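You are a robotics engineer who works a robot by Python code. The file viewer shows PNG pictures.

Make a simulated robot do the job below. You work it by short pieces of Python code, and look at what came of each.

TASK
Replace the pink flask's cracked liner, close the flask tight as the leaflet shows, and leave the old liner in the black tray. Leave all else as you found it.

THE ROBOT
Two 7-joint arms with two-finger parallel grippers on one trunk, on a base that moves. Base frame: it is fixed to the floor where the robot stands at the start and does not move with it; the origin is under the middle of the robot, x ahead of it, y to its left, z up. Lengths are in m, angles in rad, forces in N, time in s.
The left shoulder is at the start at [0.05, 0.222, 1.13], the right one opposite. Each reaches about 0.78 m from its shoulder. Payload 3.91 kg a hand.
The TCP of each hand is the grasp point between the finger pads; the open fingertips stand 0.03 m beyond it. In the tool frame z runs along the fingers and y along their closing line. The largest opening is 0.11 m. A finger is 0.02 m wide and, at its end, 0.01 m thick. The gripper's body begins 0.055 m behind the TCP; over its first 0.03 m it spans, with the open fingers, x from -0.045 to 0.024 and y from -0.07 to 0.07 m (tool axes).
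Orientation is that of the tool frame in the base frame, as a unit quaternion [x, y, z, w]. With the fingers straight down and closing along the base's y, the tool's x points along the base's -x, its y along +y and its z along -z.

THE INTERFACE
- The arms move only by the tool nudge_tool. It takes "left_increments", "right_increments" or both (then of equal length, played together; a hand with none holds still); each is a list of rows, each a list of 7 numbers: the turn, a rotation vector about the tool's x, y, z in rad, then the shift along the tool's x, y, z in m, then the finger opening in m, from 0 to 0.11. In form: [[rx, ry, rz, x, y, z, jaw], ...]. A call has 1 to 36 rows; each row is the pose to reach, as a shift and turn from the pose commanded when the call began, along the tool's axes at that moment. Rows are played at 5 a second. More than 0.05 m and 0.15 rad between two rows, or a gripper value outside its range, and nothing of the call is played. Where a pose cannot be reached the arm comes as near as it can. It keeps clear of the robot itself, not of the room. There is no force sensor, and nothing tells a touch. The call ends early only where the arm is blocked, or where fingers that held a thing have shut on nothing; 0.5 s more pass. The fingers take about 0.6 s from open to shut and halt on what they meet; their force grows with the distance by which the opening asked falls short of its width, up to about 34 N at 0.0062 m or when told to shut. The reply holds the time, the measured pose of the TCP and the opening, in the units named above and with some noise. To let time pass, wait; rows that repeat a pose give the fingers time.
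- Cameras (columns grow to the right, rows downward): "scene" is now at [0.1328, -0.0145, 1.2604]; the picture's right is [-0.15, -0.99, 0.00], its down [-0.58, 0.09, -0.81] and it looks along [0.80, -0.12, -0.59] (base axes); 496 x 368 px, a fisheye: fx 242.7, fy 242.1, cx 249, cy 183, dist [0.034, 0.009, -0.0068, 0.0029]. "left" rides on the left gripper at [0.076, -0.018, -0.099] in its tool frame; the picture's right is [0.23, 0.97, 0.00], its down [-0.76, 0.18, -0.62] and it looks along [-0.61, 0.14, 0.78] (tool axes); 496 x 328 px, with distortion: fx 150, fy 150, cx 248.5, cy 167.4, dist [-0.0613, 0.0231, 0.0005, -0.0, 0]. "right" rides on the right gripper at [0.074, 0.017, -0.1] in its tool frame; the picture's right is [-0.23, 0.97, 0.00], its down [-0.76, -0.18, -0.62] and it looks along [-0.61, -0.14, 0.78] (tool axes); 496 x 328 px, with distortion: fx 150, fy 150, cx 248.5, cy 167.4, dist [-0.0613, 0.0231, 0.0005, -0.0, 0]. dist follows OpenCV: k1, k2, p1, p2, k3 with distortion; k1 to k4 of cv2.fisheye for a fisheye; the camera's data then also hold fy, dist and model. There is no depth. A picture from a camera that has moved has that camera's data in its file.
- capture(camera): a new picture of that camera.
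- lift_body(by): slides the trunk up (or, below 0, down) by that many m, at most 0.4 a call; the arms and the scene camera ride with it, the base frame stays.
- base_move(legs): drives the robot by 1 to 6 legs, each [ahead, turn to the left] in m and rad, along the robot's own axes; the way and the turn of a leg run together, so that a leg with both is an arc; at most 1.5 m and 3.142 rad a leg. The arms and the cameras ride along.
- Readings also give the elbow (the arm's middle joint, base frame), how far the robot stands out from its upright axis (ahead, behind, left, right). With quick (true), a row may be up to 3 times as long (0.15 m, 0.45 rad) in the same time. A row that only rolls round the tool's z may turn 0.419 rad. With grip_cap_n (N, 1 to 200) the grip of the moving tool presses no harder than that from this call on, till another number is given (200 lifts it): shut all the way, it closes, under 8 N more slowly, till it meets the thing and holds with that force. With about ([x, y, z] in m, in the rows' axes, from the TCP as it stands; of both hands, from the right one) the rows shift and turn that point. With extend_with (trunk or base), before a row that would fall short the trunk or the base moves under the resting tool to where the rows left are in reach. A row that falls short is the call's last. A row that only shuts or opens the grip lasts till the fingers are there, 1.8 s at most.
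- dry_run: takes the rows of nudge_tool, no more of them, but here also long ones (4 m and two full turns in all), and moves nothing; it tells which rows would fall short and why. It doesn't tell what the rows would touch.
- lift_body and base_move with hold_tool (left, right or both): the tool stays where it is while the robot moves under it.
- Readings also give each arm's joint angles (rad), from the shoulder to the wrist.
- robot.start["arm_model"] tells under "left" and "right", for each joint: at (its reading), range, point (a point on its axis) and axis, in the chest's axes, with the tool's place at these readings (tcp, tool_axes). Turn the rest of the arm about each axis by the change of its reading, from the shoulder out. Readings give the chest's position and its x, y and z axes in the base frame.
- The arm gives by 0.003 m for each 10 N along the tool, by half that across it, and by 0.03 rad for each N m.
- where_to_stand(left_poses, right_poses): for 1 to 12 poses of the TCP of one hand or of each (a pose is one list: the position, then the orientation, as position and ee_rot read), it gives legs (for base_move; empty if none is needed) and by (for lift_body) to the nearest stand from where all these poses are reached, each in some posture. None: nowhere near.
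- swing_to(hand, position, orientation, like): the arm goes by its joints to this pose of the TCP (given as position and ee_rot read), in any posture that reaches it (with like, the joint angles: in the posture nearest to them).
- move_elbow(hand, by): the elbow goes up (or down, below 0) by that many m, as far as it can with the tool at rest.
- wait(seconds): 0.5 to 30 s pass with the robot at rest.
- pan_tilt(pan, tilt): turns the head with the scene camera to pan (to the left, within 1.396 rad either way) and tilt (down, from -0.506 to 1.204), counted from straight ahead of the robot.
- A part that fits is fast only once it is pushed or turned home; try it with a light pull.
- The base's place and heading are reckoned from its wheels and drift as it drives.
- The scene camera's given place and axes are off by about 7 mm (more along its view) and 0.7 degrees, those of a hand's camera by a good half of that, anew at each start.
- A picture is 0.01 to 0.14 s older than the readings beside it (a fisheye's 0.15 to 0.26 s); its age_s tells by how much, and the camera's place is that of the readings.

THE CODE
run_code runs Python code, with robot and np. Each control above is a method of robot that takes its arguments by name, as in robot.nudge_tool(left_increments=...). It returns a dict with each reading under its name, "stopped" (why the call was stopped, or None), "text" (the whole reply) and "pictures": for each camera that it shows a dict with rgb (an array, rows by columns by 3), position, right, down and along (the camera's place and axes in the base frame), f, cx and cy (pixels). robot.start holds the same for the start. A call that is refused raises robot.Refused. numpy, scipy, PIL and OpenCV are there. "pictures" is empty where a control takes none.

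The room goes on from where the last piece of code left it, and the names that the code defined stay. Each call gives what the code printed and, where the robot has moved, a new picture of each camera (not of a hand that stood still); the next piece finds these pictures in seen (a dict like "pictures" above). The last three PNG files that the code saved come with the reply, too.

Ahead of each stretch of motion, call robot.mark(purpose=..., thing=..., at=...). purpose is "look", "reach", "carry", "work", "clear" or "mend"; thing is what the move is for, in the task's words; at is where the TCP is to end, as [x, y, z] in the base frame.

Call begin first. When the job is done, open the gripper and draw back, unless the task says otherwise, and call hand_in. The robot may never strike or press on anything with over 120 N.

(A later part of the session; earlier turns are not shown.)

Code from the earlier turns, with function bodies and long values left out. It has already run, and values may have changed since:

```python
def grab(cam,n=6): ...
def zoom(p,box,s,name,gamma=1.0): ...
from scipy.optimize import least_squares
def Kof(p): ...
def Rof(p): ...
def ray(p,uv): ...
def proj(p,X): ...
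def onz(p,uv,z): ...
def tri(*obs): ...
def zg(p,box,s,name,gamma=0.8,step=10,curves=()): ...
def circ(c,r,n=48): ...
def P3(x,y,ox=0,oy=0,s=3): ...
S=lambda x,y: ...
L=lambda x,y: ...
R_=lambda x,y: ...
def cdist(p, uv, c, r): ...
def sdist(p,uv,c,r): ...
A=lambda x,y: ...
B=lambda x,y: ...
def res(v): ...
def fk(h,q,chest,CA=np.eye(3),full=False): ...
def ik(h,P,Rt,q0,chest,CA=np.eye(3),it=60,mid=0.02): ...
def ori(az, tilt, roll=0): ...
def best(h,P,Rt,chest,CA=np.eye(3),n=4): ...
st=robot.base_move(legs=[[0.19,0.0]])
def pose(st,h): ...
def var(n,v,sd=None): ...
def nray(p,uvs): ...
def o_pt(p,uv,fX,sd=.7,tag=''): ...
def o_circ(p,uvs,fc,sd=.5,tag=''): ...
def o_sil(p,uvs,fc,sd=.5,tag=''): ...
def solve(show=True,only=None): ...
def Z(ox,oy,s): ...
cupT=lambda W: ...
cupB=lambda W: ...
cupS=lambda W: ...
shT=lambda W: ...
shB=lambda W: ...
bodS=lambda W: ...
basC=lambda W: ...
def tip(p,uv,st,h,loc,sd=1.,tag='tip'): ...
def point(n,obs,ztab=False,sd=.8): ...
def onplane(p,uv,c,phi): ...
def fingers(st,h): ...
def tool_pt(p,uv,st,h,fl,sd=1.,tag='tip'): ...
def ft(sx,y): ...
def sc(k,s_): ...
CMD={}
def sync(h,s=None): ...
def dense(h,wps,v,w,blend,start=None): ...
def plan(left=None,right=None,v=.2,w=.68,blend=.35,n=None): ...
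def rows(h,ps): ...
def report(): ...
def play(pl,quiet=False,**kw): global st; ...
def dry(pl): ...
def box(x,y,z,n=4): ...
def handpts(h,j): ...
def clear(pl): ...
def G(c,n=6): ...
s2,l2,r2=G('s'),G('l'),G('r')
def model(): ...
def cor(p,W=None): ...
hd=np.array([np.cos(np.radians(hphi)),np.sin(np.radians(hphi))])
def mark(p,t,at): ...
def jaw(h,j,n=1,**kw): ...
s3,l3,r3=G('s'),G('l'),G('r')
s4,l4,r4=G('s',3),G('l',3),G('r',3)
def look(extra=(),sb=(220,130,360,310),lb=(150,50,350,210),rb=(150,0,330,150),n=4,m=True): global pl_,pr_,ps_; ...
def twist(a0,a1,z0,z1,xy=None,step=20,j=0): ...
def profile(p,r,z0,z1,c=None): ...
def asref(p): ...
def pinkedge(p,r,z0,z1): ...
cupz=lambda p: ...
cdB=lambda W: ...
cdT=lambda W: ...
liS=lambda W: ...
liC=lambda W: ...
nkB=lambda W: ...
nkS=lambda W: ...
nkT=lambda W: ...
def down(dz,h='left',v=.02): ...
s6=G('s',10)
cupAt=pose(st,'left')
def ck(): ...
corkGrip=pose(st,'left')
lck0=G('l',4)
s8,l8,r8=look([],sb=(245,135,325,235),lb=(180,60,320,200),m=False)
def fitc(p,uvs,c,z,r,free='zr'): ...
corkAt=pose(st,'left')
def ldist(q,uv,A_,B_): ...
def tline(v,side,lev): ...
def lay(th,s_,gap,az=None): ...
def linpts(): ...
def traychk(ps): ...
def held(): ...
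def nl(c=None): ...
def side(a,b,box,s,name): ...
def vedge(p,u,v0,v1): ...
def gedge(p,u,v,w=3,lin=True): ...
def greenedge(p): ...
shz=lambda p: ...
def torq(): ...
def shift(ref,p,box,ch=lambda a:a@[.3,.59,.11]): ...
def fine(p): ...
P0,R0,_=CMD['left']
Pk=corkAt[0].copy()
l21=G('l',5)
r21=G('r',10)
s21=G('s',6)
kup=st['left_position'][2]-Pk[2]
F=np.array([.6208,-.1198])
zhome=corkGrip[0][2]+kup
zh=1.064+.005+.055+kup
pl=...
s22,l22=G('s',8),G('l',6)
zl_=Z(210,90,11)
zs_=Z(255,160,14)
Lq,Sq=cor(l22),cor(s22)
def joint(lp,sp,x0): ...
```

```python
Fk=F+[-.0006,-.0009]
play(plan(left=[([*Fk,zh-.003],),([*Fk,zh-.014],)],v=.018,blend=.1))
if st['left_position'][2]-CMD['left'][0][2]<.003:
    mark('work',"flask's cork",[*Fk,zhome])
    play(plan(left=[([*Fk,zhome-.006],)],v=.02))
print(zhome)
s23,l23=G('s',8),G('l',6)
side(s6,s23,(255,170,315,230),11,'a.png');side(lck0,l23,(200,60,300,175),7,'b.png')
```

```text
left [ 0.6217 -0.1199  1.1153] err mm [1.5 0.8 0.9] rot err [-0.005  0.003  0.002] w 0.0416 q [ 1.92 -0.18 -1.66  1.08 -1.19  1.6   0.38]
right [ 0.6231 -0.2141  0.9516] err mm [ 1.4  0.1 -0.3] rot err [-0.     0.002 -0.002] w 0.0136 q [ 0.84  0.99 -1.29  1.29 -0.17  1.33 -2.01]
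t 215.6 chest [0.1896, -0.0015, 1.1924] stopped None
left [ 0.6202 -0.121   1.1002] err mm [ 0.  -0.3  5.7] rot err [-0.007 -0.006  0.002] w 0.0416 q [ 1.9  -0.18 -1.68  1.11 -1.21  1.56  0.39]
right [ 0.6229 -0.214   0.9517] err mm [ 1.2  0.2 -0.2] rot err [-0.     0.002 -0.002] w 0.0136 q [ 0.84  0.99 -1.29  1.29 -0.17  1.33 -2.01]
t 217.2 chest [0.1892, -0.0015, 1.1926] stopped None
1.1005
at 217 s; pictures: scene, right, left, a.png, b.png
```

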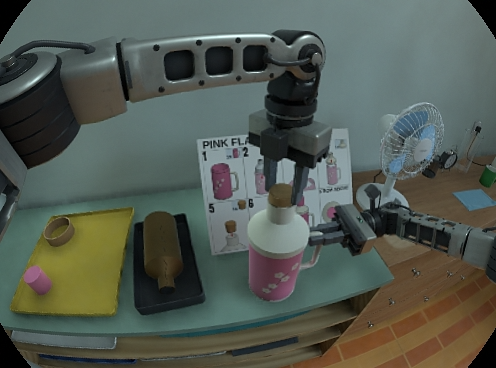

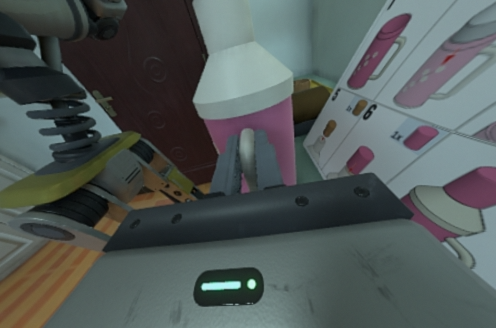

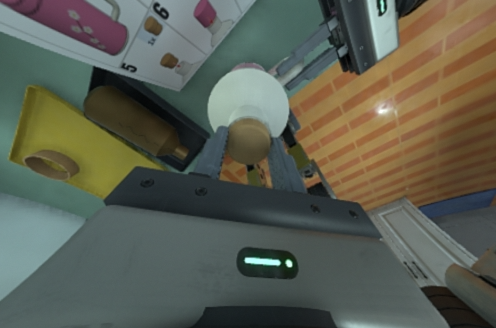

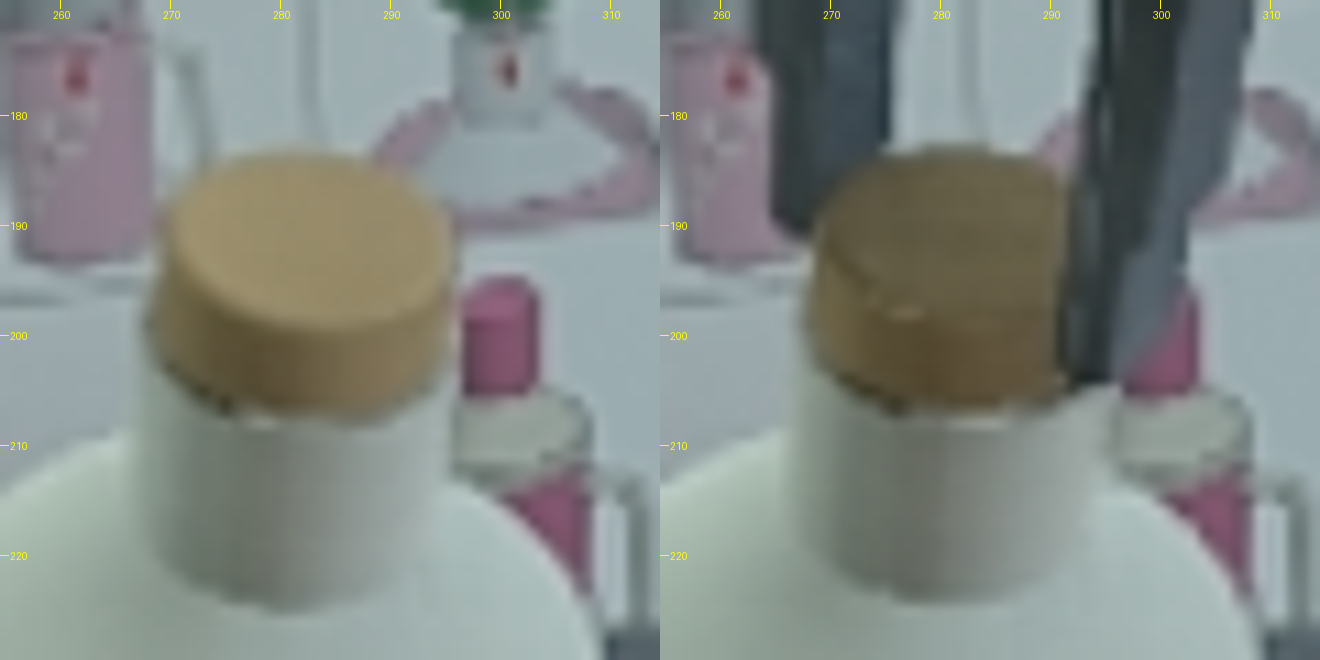

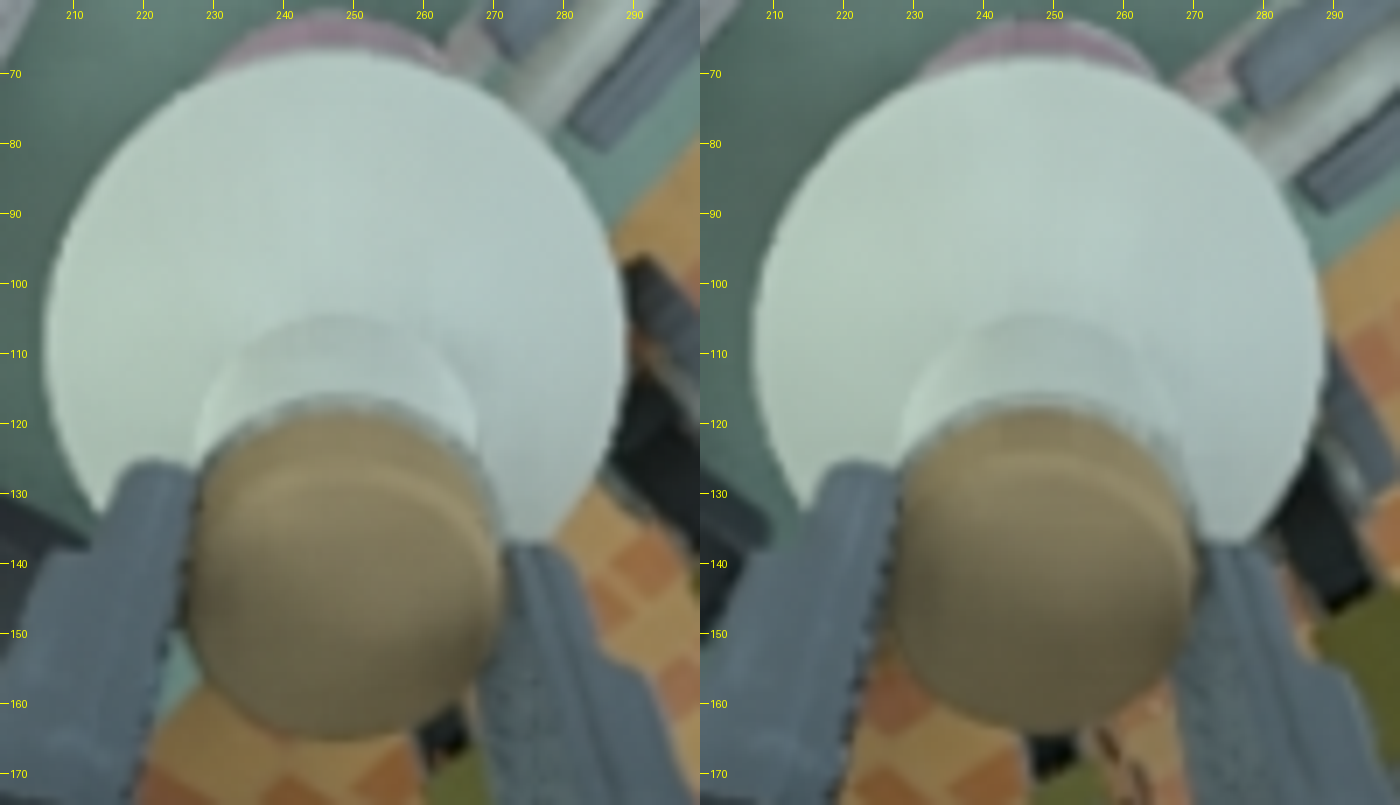

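```python
down(.003);zc=st['left_position'][2];sA_=G('s',10);lA_=G('l',8)
play(plan(left=[([*Fk,zc+.0012],)],v=.012))
sB_=G('s',10);lB_=G('l',8)
def ckrel(a,b): print('cork',shift(a,b,(272,179,290,187)),'neck',shift(a,b,(270,219,291,229)),'skirt',shift(a,b,(262,248,292,262)))
ckrel(sA_,sB_);print('rise',st['left_position'][2]-zc)
side(sA_,sB_,(255,170,315,230),11,'a.png')
```

```text
asked 3.0 moved 0.0 mm [0.6201, -0.1209, 1.1002] err [-0.1 -0.2  8.7] w 0.0416
left [ 0.6204 -0.1212  1.1002] err mm [ 0.2 -0.5 -1.2] rot err [-0.003 -0.001 -0.001] w 0.0415 q [ 1.9  -0.18 -1.68  1.1  -1.21  1.57  0.39]
right [ 0.623  -0.214   0.9516] err mm [ 1.3  0.2 -0.3] rot err [-0.     0.002 -0.002] w 0.0136 q [ 0.84  0.99 -1.29  1.29 -0.17  1.33 -2.01]
t 219.0 chest [0.1902, -0.0002, 1.1916] stopped None
cork [ 0.04 -0.17] neck [0.02 0.03] skirt [0.02 0.01]
rise 0.0
at 219 s; pictures: scene, a.png
```

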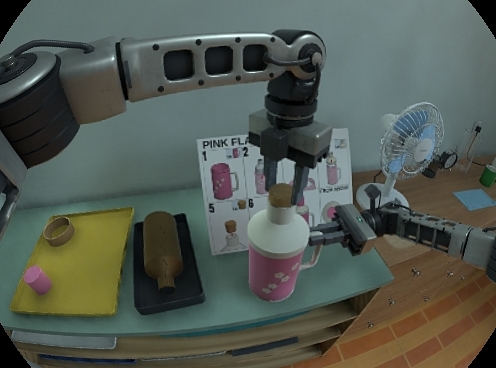

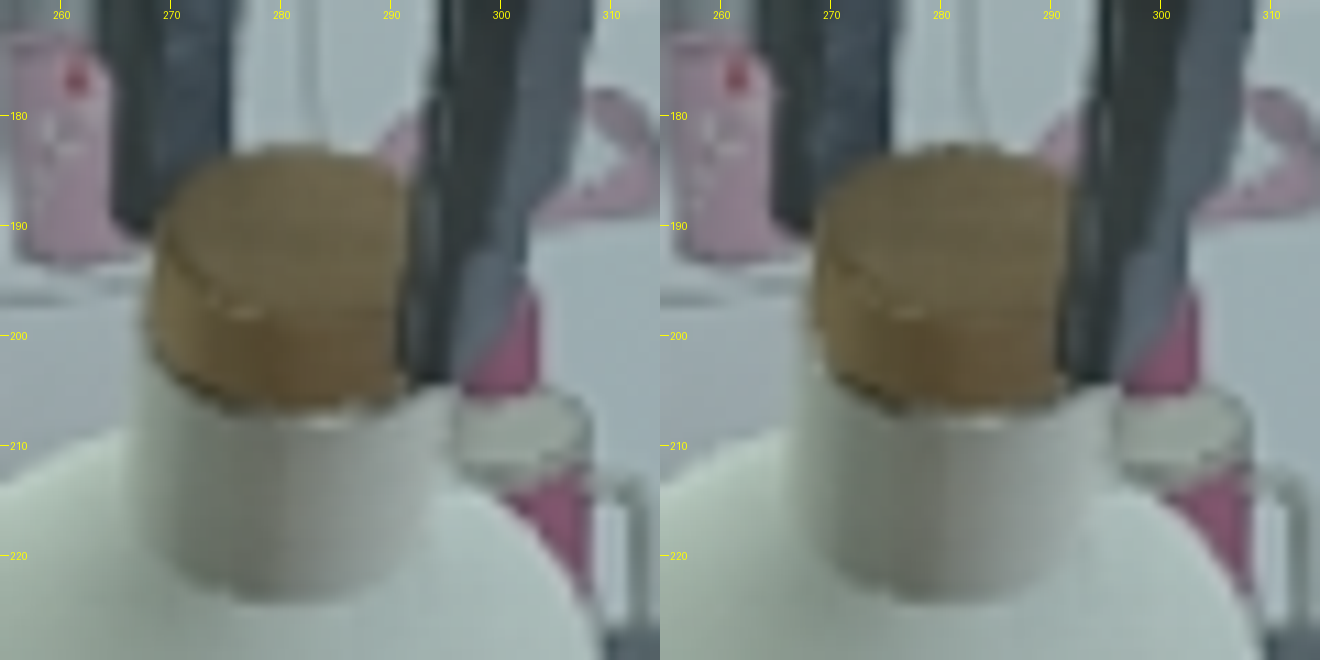

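```python
o=robot.capture(camera='scene');print({k:o.get(k) for k in ('clock','left_position','right_position')})
sC_=G('s',12);ckrel(sA_,sC_);ckrel(s23,sC_);ckrel(s6,sC_);ckrel(s6,sA_)
lC_=G('l',8)
print('left cam: skirt L',shift(lA_,lC_,(202,85,218,125)),'skirt top',shift(lA_,lC_,(215,62,232,84)),'neck',shift(lA_,lC_,(235,112,262,122)))
```

```text
{'clock': None, 'left_position': None, 'right_position': None}
cork [ 0.04 -0.17] neck [0.03 0.03] skirt [0.03 0.02]
cork [ 0.12 -0.14] neck [-0.06  0.04] skirt [0.02 0.01]
cork [ 2.92 -0.25] neck [-0.25 -0.49] skirt [-0.28 -0.58]
cork [ 2.95 -0.1 ] neck [-0.29 -0.52] skirt [-0.31 -0.59]
left cam: skirt L [ 0.   -0.22] skirt top [ 0.14 -0.49] neck [0.13 0.12]
at 219 s; pictures: none, as the robot has not moved
```

```python
P0,R0,_=CMD['left'];Pd=np.r_[Fk,zc-.003]
mark('clear',"flask's cork",P0+[0,0,.05])
play({'left':[((P0+Pd)/2,R0,0),(Pd,R0,0),(Pd,R0,.045),(Pd+[0,0,.002],R0,.06),(Pd+[0,0,.004],R0,.064)]},quiet=True);print(st['left_width'])
Pc=cupAt[0].copy()
mark('reach',"flask's cup",Pc)
pl=plan(left=[(P0+[0,0,.05],ori(132,0),.068,.11),([.622,.14,1.12],ori(165,0),.078),([*Pc[:2],.96],ori(200,0),.082),([*Pc[:2],.908],ori(203,0),.082,.11)],blend=.3)
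play(pl)
l24=G('l',5);s24=G('s',10);ckrel(s6,s24)
zg(cor(l24),(200,70,300,180),8,'b.png',step=5,curves=[circ((*Pc[:2],Pc[2]-.0455+.06),.0288)])
side(s6,s24,(255,170,315,230),11,'a.png')
```

```text
0.0637
left [0.6251 0.5095 0.9038] err mm [-3.1 -0.2 -4.2] rot err [-0.003  0.005  0.003] w 0.0816 q [ 1.67  1.23 -2.06  1.29 -1.42  1.21  0.42]
right [ 0.6229 -0.2142  0.9516] err mm [ 1.2  0.  -0.3] rot err [-0.001  0.001  0.001] w 0.0136 q [ 0.84  0.99 -1.29  1.29 -0.18  1.33 -2.01]
t 225.4 chest [0.1901, -0.0001, 1.1914] stopped None
cork [ 0.27 -0.62] neck [-0.14 -0.57] skirt [-0.17 -0.6 ]
at 225 s; pictures: scene, right, left, b.png, a.png
```

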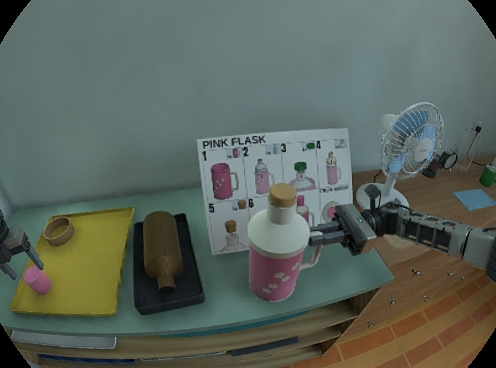

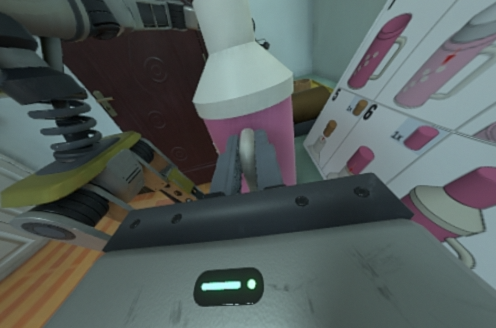

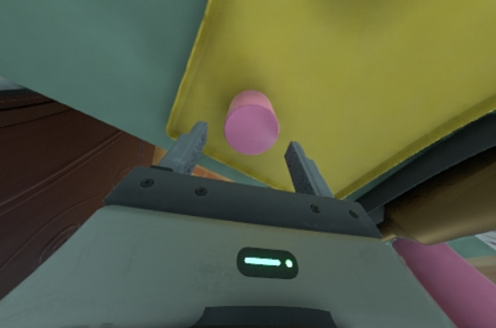

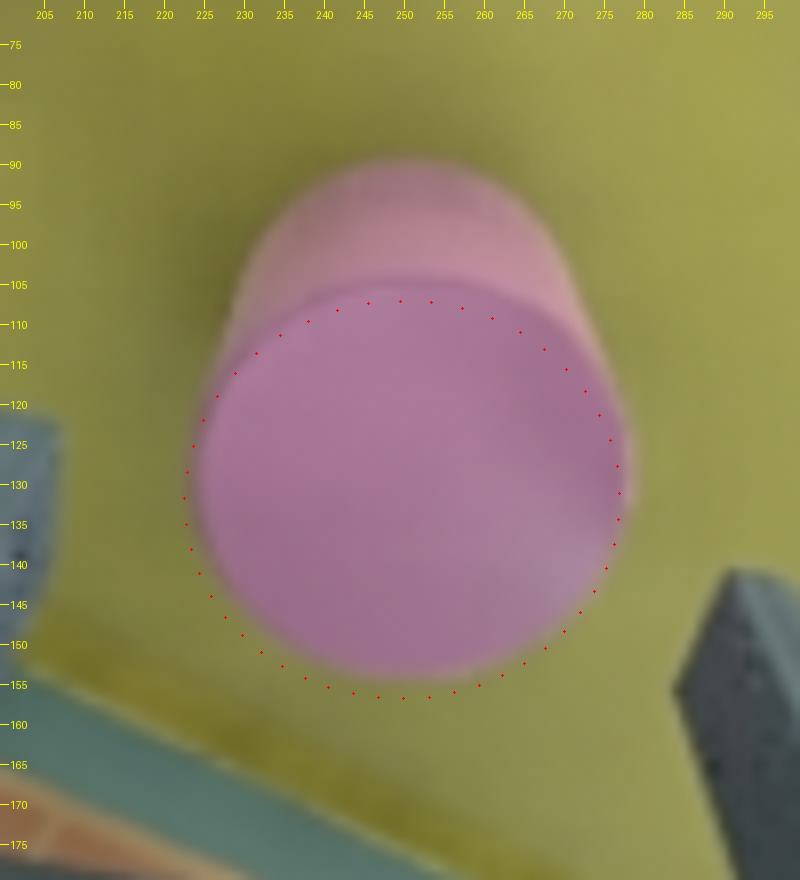

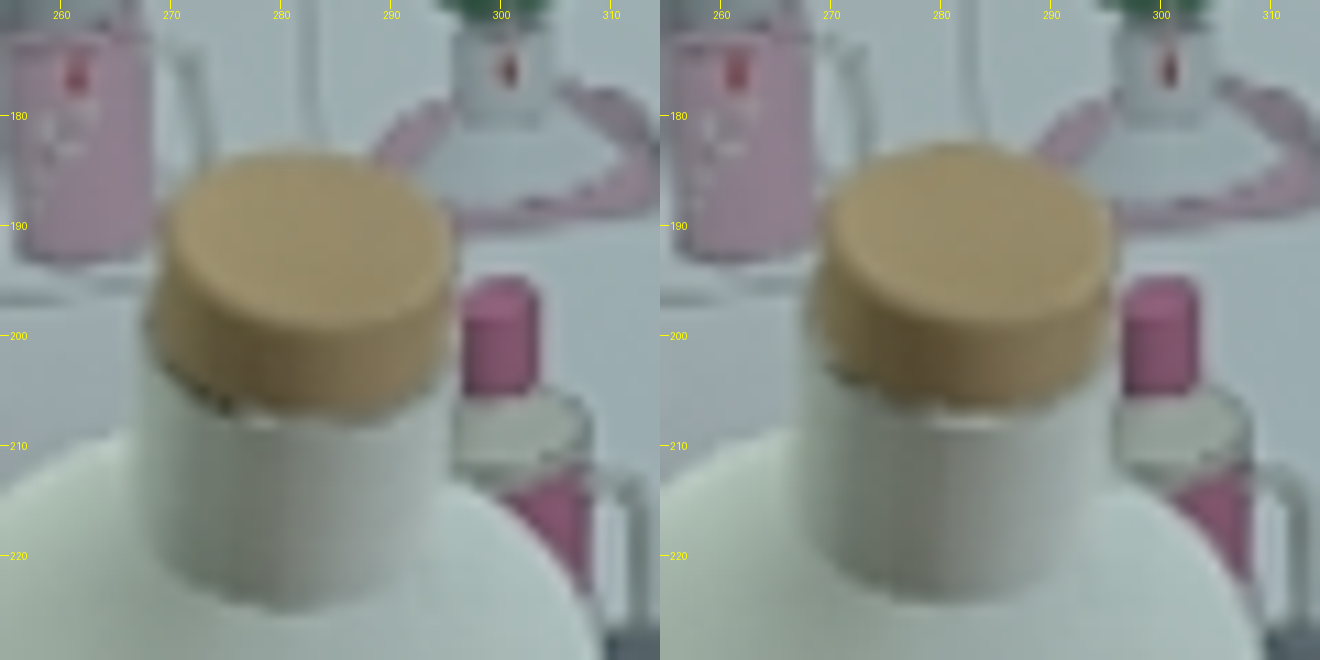

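```python
play(plan(left=[([.633,.509,.885],None,.08),([.633,.509,.850],None,.075)],v=.07,blend=.15),quiet=True)
jaw('left',0,grip_cap_n=30);l25=G('l',5);side(l4,l25,(195,85,305,195),6,'c.png');coff=st['left_position'][2]-Pc[2]+.0455;print(coff)
F=np.array([.6203,-.1203])
mark('carry',"flask's cup",[*F,1.035+coff])
zh=1.082+.006+coff
pl=plan(left=[([.632,.507,.96],ori(205,0),0,.15),([.624,.12,1.16],ori(245,0)),([*F,1.175],ori(261,0)),([*F,zh],ori(262,0),0,.07)],blend=.3)
play(pl)
s26,l26=G('s',8),G('l',6)
zg(cor(s26),(250,140,320,235),11,'a.png',step=5);zg(cor(l26),(200,55,300,175),8,'b.png',step=5)
```

```text
left [0.6324 0.5082 0.8464] err mm [-0.6 -0.8 -3.6] rot err [-0.008 -0.002  0.006] w 0.0571 q [ 1.5   1.14 -2.05  1.17 -1.36  1.06  0.38]
right [ 0.6229 -0.2142  0.9516] err mm [ 1.2  0.  -0.3] rot err [-0.     0.002 -0.002] w 0.0136 q [ 0.84  0.99 -1.29  1.29 -0.18  1.33 -2.01]
t 228.1 chest [0.19, -0.0002, 1.1914] stopped None
0.04290000000000006
left [ 0.62   -0.1179  1.1308] err mm [-0.3  2.4 -0.1] rot err [-0.008  0.001  0.002] w 0.0571 q [ 2.05 -0.19 -1.8   1.07 -1.01  1.53  2.63]
right [ 0.6229 -0.2142  0.9516] err mm [ 1.2  0.  -0.3] rot err [-0.     0.002  0.002] w 0.0136 q [ 0.83  0.99 -1.28  1.29 -0.18  1.34 -2.01]
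t 233.5 chest [0.1911, 0.0, 1.1936] stopped None
at 234 s; pictures: scene, left, c.png, a.png, b.png
```

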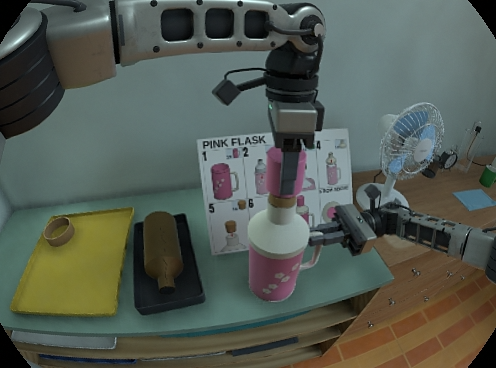

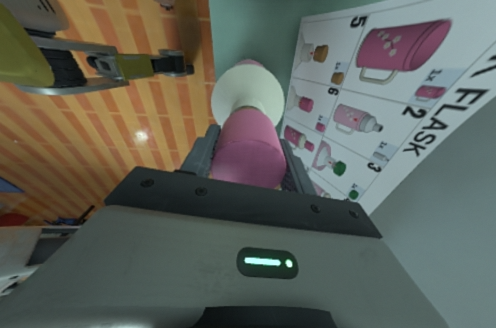

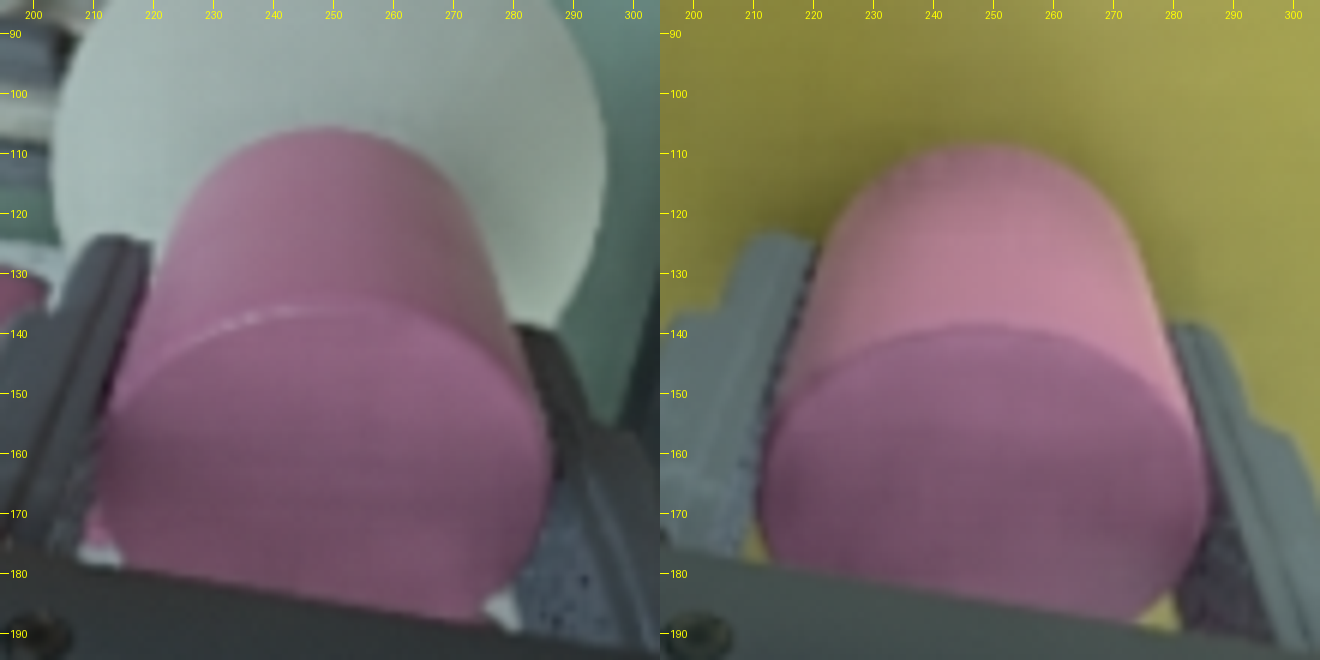

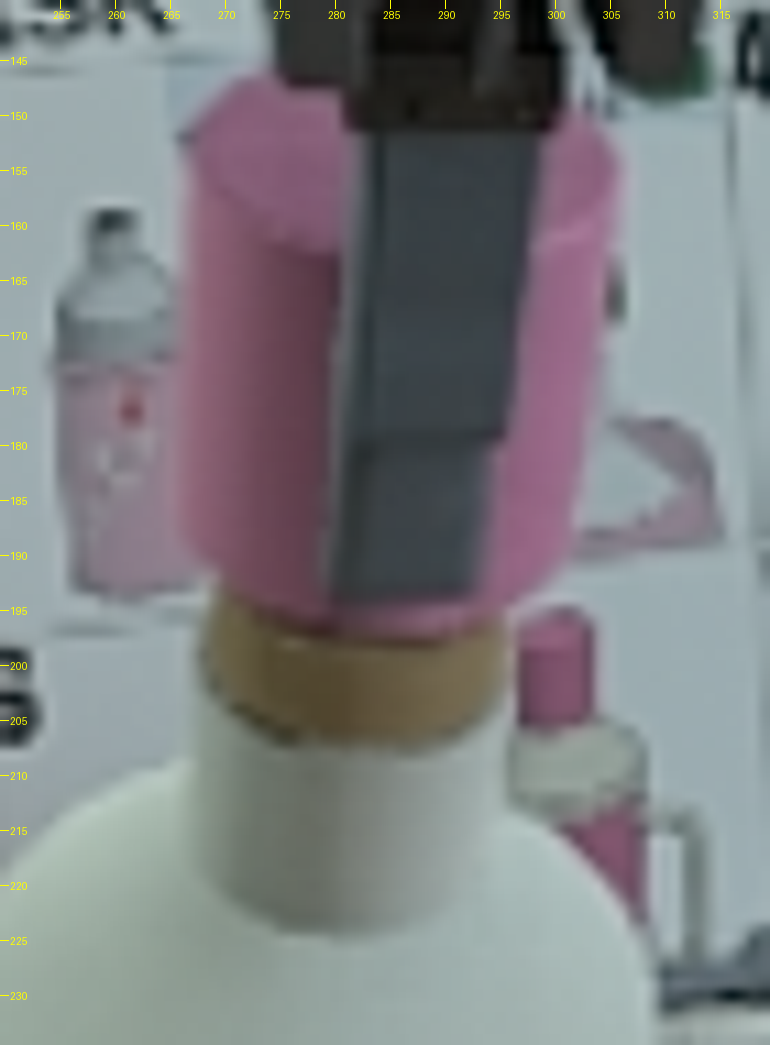

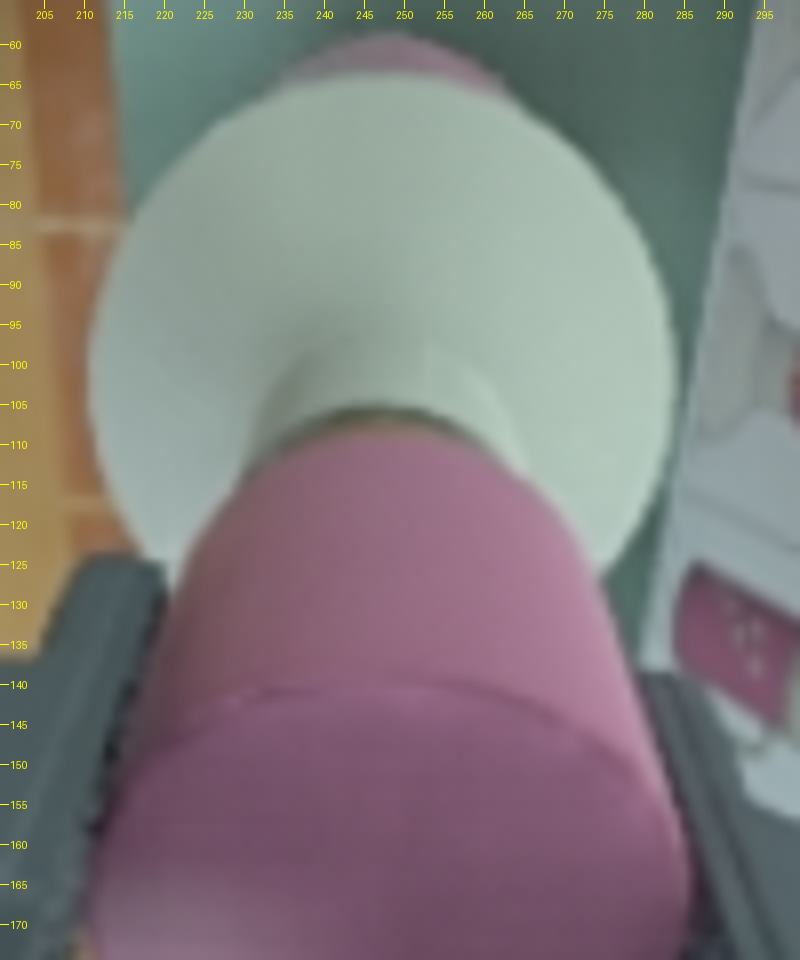

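```python
zl_=Z(200,55,8);zs_=Z(250,140,11);Lq,Sq=cor(l26),cor(s26)
m=joint(zl_((375,403),(270,448),(490,455)),zs_((192,665),(512,670),(355,752)),[*F,1.064,.024]);c=joint(zl_((385,427),(240,485),(540,490)),zs_((172,510),(577,525),(375,643),(215,585),(520,600)),[*F,1.088,.0288]);print(m,c)
d=np.clip(m[0][:2]-c[0][:2],-.0015,.0015);Fc=F+d;print(d)
play(plan(left=[([*Fc,zh-.01],),([*Fc,1.05+coff],)],v=.03,blend=.15))
if st['left_position'][2]-CMD['left'][0][2]<.003:
    p=G('r',4);zg(cor(p),(170,0,300,110),6,'b.png')
    play(plan(left=[([*Fc,1.0325+coff],)],v=.02));z0=cupz(G('r',4));print(z0)
    if len(z0) and z0[-1]<1.037:
        mark('work',"flask's cup",[*F,1.029+coff])
        play({'left':[(np.r_[Fc+(F-Fc)*min(1,i/5),q[0][2]],q[1],0) for i,q in enumerate(twist(262,-55,1.0325+coff,1.029+coff,step=19))]});print(cupz(G('r',4)))
zg(cor(G('r',4)),(170,0,300,110),6,'c.png')
```

```text
(array([ 0.6172, -0.1191,  1.0664,  0.0243]), array([ 0.6, -0.3, -0.3, -0. ,  0.1, -0.1])) (array([ 0.619 , -0.1203,  1.0906,  0.0299]), array([ 0.9, -0.2, -0.1, -1. ,  0.3,  0.4, -0.2, -0.6]))
[-0.0015  0.0012]
left [ 0.618  -0.1176  1.0927] err mm [-0.8  1.5 -0.2] rot err [-0.008  0.001  0.002] w 0.0571 q [ 1.99 -0.18 -1.84  1.14 -1.04  1.45  2.66]
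right [ 0.6229 -0.2142  0.9516] err mm [ 1.2  0.  -0.3] rot err [-0.001  0.001  0.001] w 0.0136 q [ 0.84  0.99 -1.28  1.28 -0.18  1.34 -2.01]
t 235.5 chest [0.1911, 0.0, 1.1936] stopped None
left [ 0.6193 -0.1192  1.0772] err mm [ 0.5 -0.1  1.8] rot err [-0.006 -0.002  0.002] w 0.0571 q [ 1.97 -0.18 -1.86  1.15 -1.06  1.42  2.67]
right [ 0.6227 -0.2142  0.9517] err mm [ 1.   0.  -0.2] rot err [-0.001 -0.003  0.001] w 0.0136 q [ 0.84  0.99 -1.28  1.28 -0.18  1.34 -2.01]
t 237.0 chest [0.1909, 0.0001, 1.1937] stopped None
[1.035]
left [ 0.62   -0.12    1.0735] err mm [-0.3  0.3  1.6] rot err [-0.001  0.003  0.002] w 0.0568 q [ 1.72 -0.16 -1.51  1.14 -1.45  1.66 -2.79]
right [ 0.6234 -0.214   0.9527] err mm [1.7 0.2 0.8] rot err [ 0.002  0.002 -0.004] w 0.0136 q [ 0.83  0.99 -1.28  1.28 -0.18  1.34 -2.01]
t 240.9 chest [0.1906, 0.0003, 1.1936] stopped None
[1.0316]
at 241 s; pictures: scene, right, left, b.png, c.png
```

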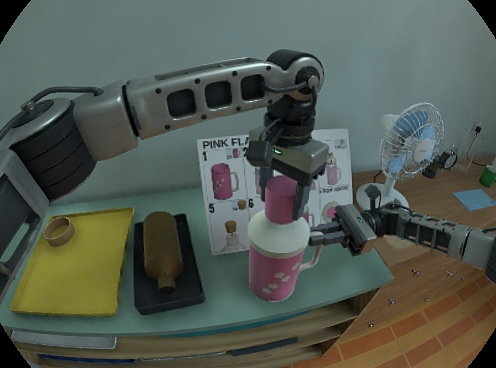

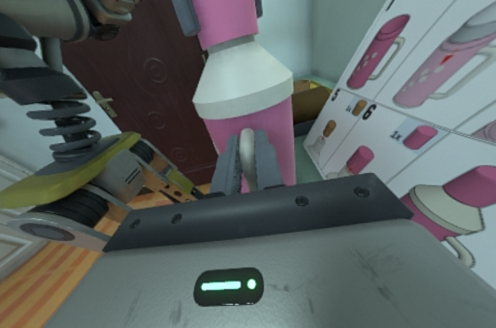

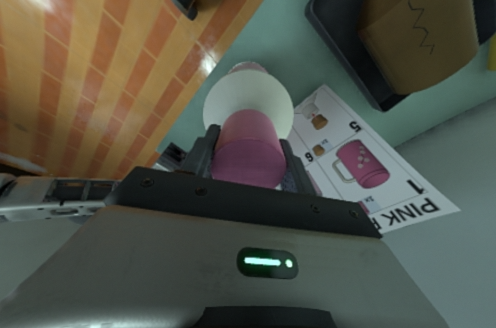

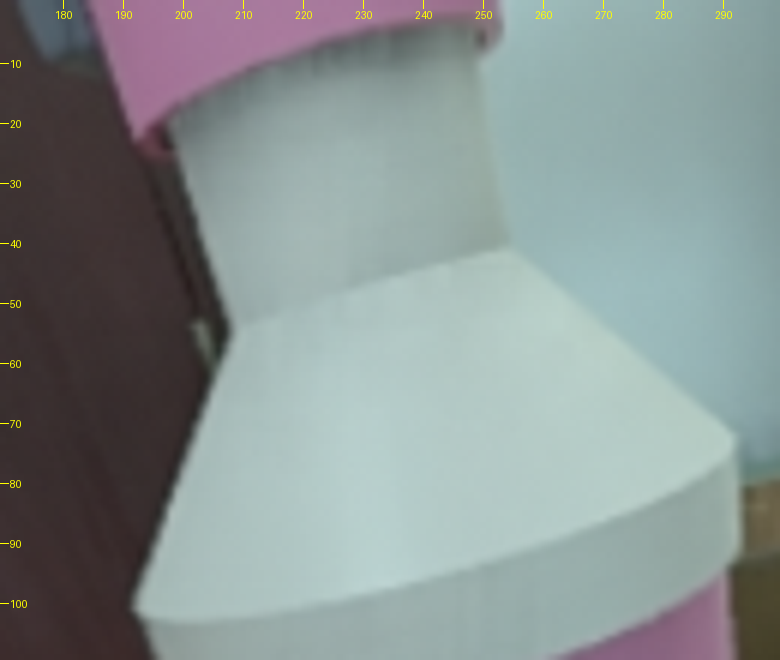

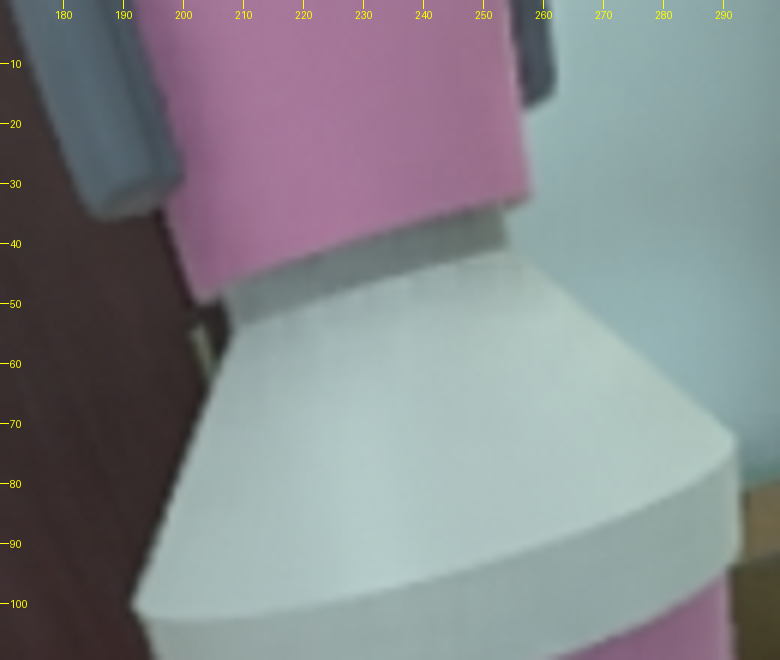

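```python
zq=1.029+coff
mark('work',"flask's cup",[*F,zq-.003])
jaw('left',.074,quiet=True)
play({'left':twist(-55,262,zq,zq+.001,step=22,j=.074)},quiet=True)
jaw('left',0,quiet=True)
play({'left':twist(262,50,zq+.001,zq-.0016,step=19)},quiet=True);a=50;torq();print(a,cupz(G('r',4)))
for d in (25,20,15,15):
    play({'left':twist(a,a-d,CMD['left'][0][2],zq-.002,step=7)},quiet=True);a-=d;e=torq();print(a,cupz(G('r',4)))
    if e>.017:break
pA=G('r',12);side(r3,pA,(185,15,275,80),8,'c.png')
def finec(p): print('cup edge',shift(r3,p,(222,36,246,48),ch=lambda a:a[...,0]-a[...,1]),'skirt',shift(r3,p,(212,108,262,123)))
finec(pA)
```

```text
left twist 0.003 right twist -0.002 right [0.6233, -0.2135, 0.9529] 0.0136 left [0.6199, -0.1207, 1.0718] 0.0573 50 [1.029]
left twist 0.044 right twist -0.018 right [0.6212, -0.2142, 0.9514] 0.0135 left [0.6204, -0.1209, 1.0703] 0.0573 25 [1.0286]
cup edge [ 8.62 -2.49] skirt [-0.31 -0.07]
at 250 s; pictures: scene, left, c.png
```

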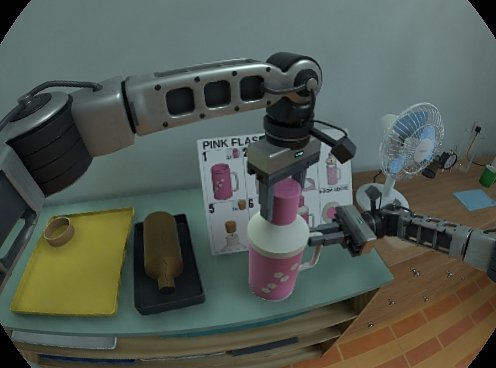

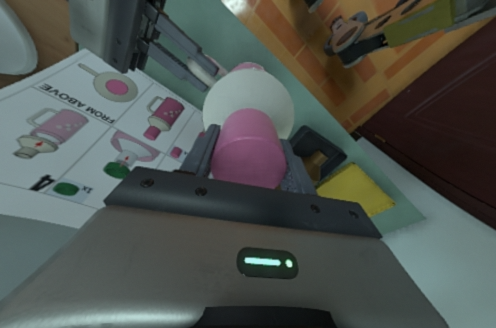

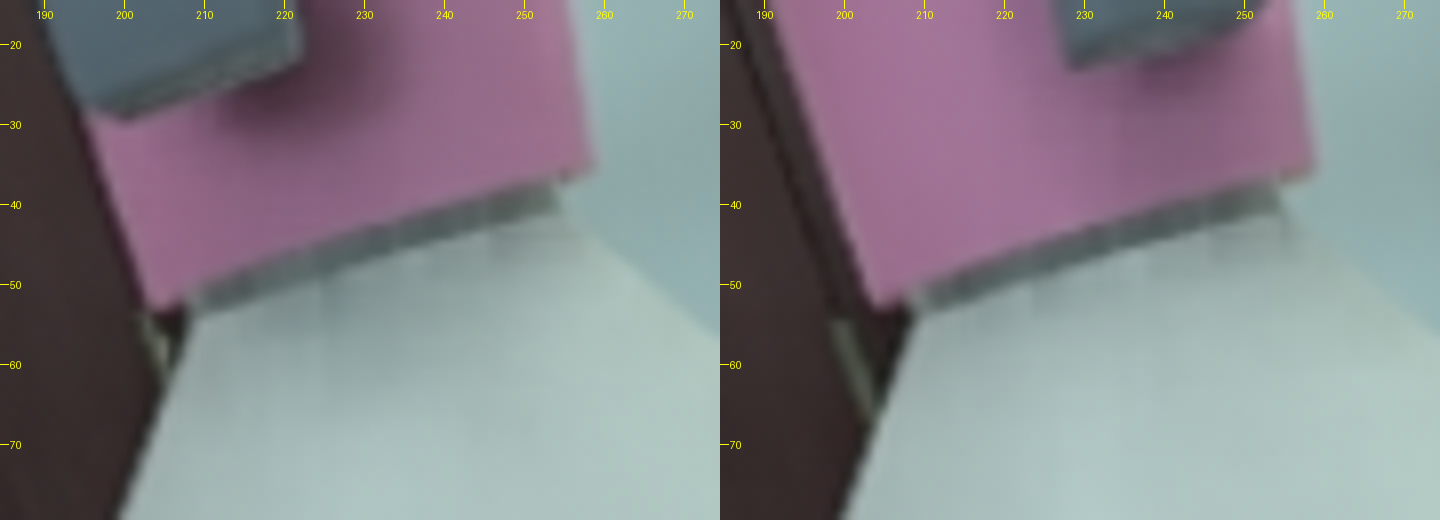

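```python
PL=np.array([.55,.02,1.17]);PR=np.r_[F+hd*.19,.97]+[-.035,0,0]
mark('clear',"pink flask",PL)
jaw('left',.082,quiet=True)
rF=G('r',8);print(cupz(rF),shz(rF))
jaw('right',.05,quiet=True)
P0,R0,_=CMD['left'];Q0,RQ,_=CMD['right']
pl=plan(left=[(P0+[0,0,.085],R0,.085,.11),(PL,ori(15,0),.09)],right=[(Q0+np.r_[hd*.065,0],RQ,.055,.09),(PR,RQ,.06,.08)],v=.15,blend=.25)
play(pl)
sF=G('s',10);rF2=G('r',8)
zg(sF,(0,100,496,368),3,'a.png',step=20);zg(s2,(0,100,496,368),3,'b.png',step=20);zg(cor(rF2),(150,0,380,210),5,'c.png',curves=model())
```

```text
[1.0288] [0.9766]
left [0.5516 0.0219 1.1704] err mm [1.6 1.9 0.4] rot err [-0.01  -0.003 -0.001] w 0.0879 q [ 1.95  0.34 -1.44  1.76 -1.17  1.74 -1.4 ]
right [ 0.592  -0.31    0.9687] err mm [ 0.1  0.2 -1.3] rot err [0.002 0.    0.002] w 0.0587 q [ 0.79  1.15 -1.23  1.2  -0.15  1.58 -2.03]
t 254.2 chest [0.1908, -0.0022, 1.1926] stopped None
at 254 s; pictures: scene, right, left, a.png, b.png, c.png
```

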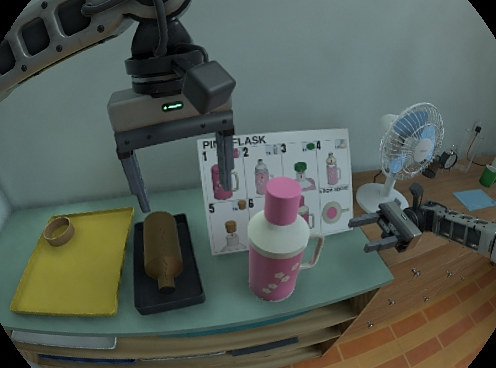

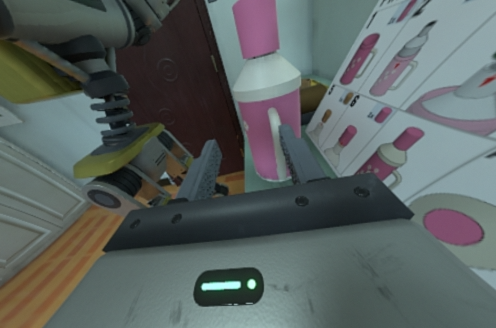

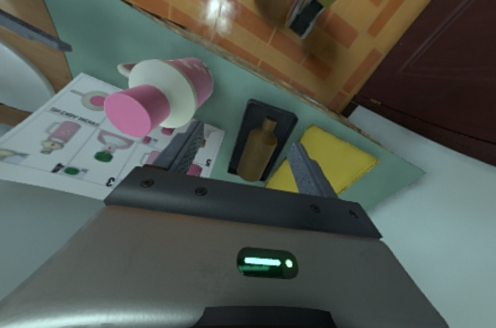

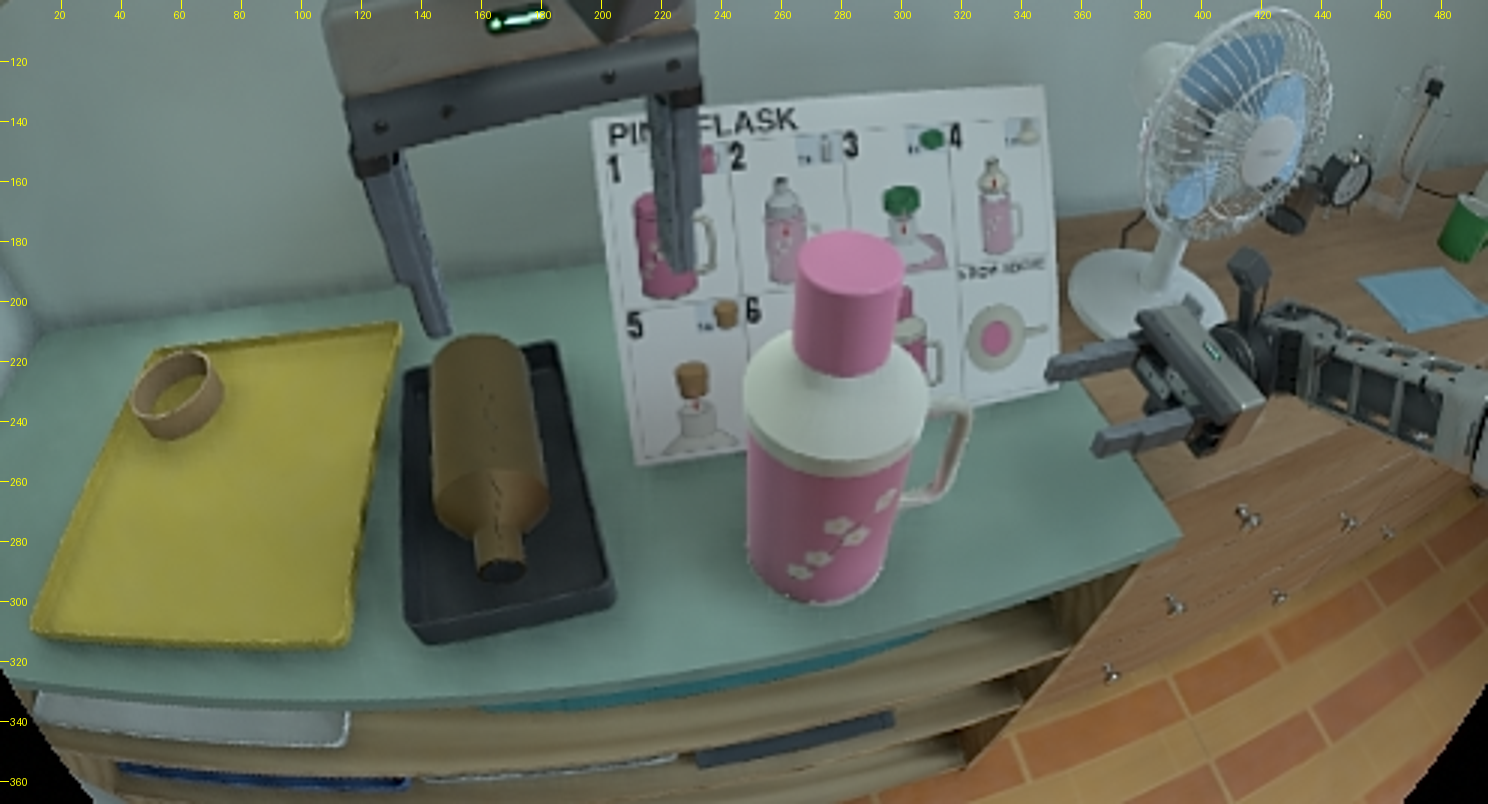

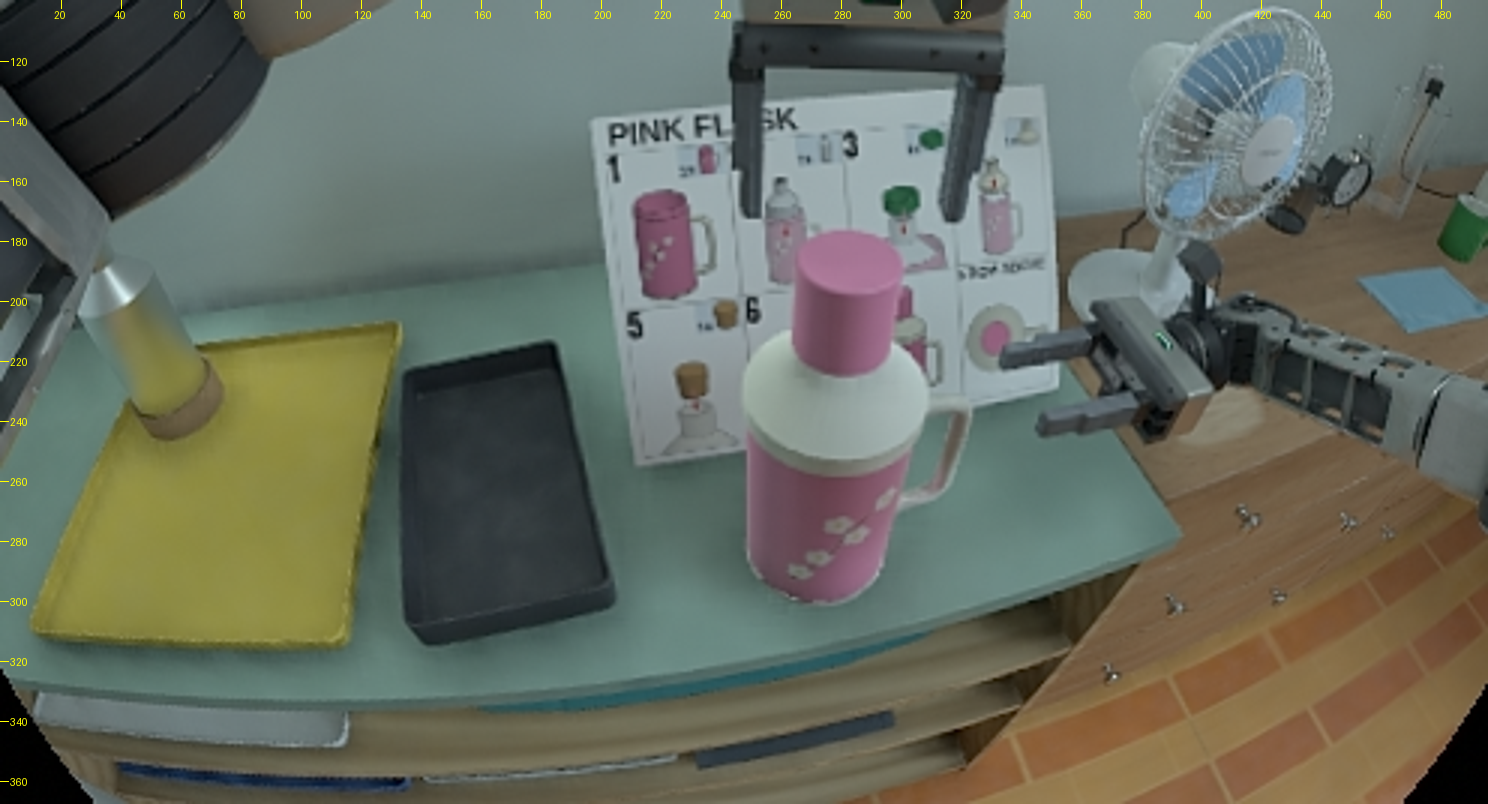

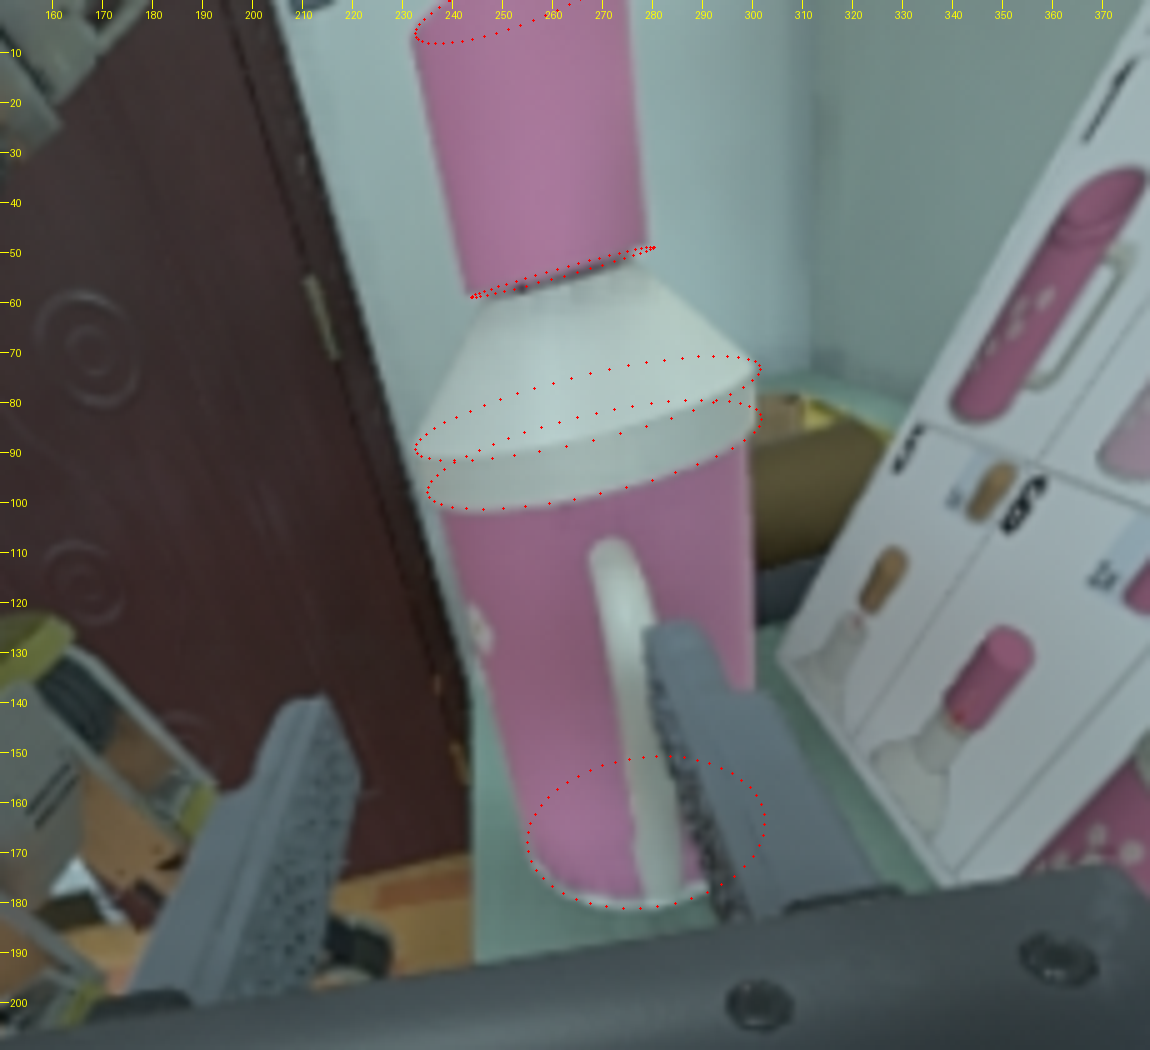

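Request:
hand_in()

```text
Handed in.
```

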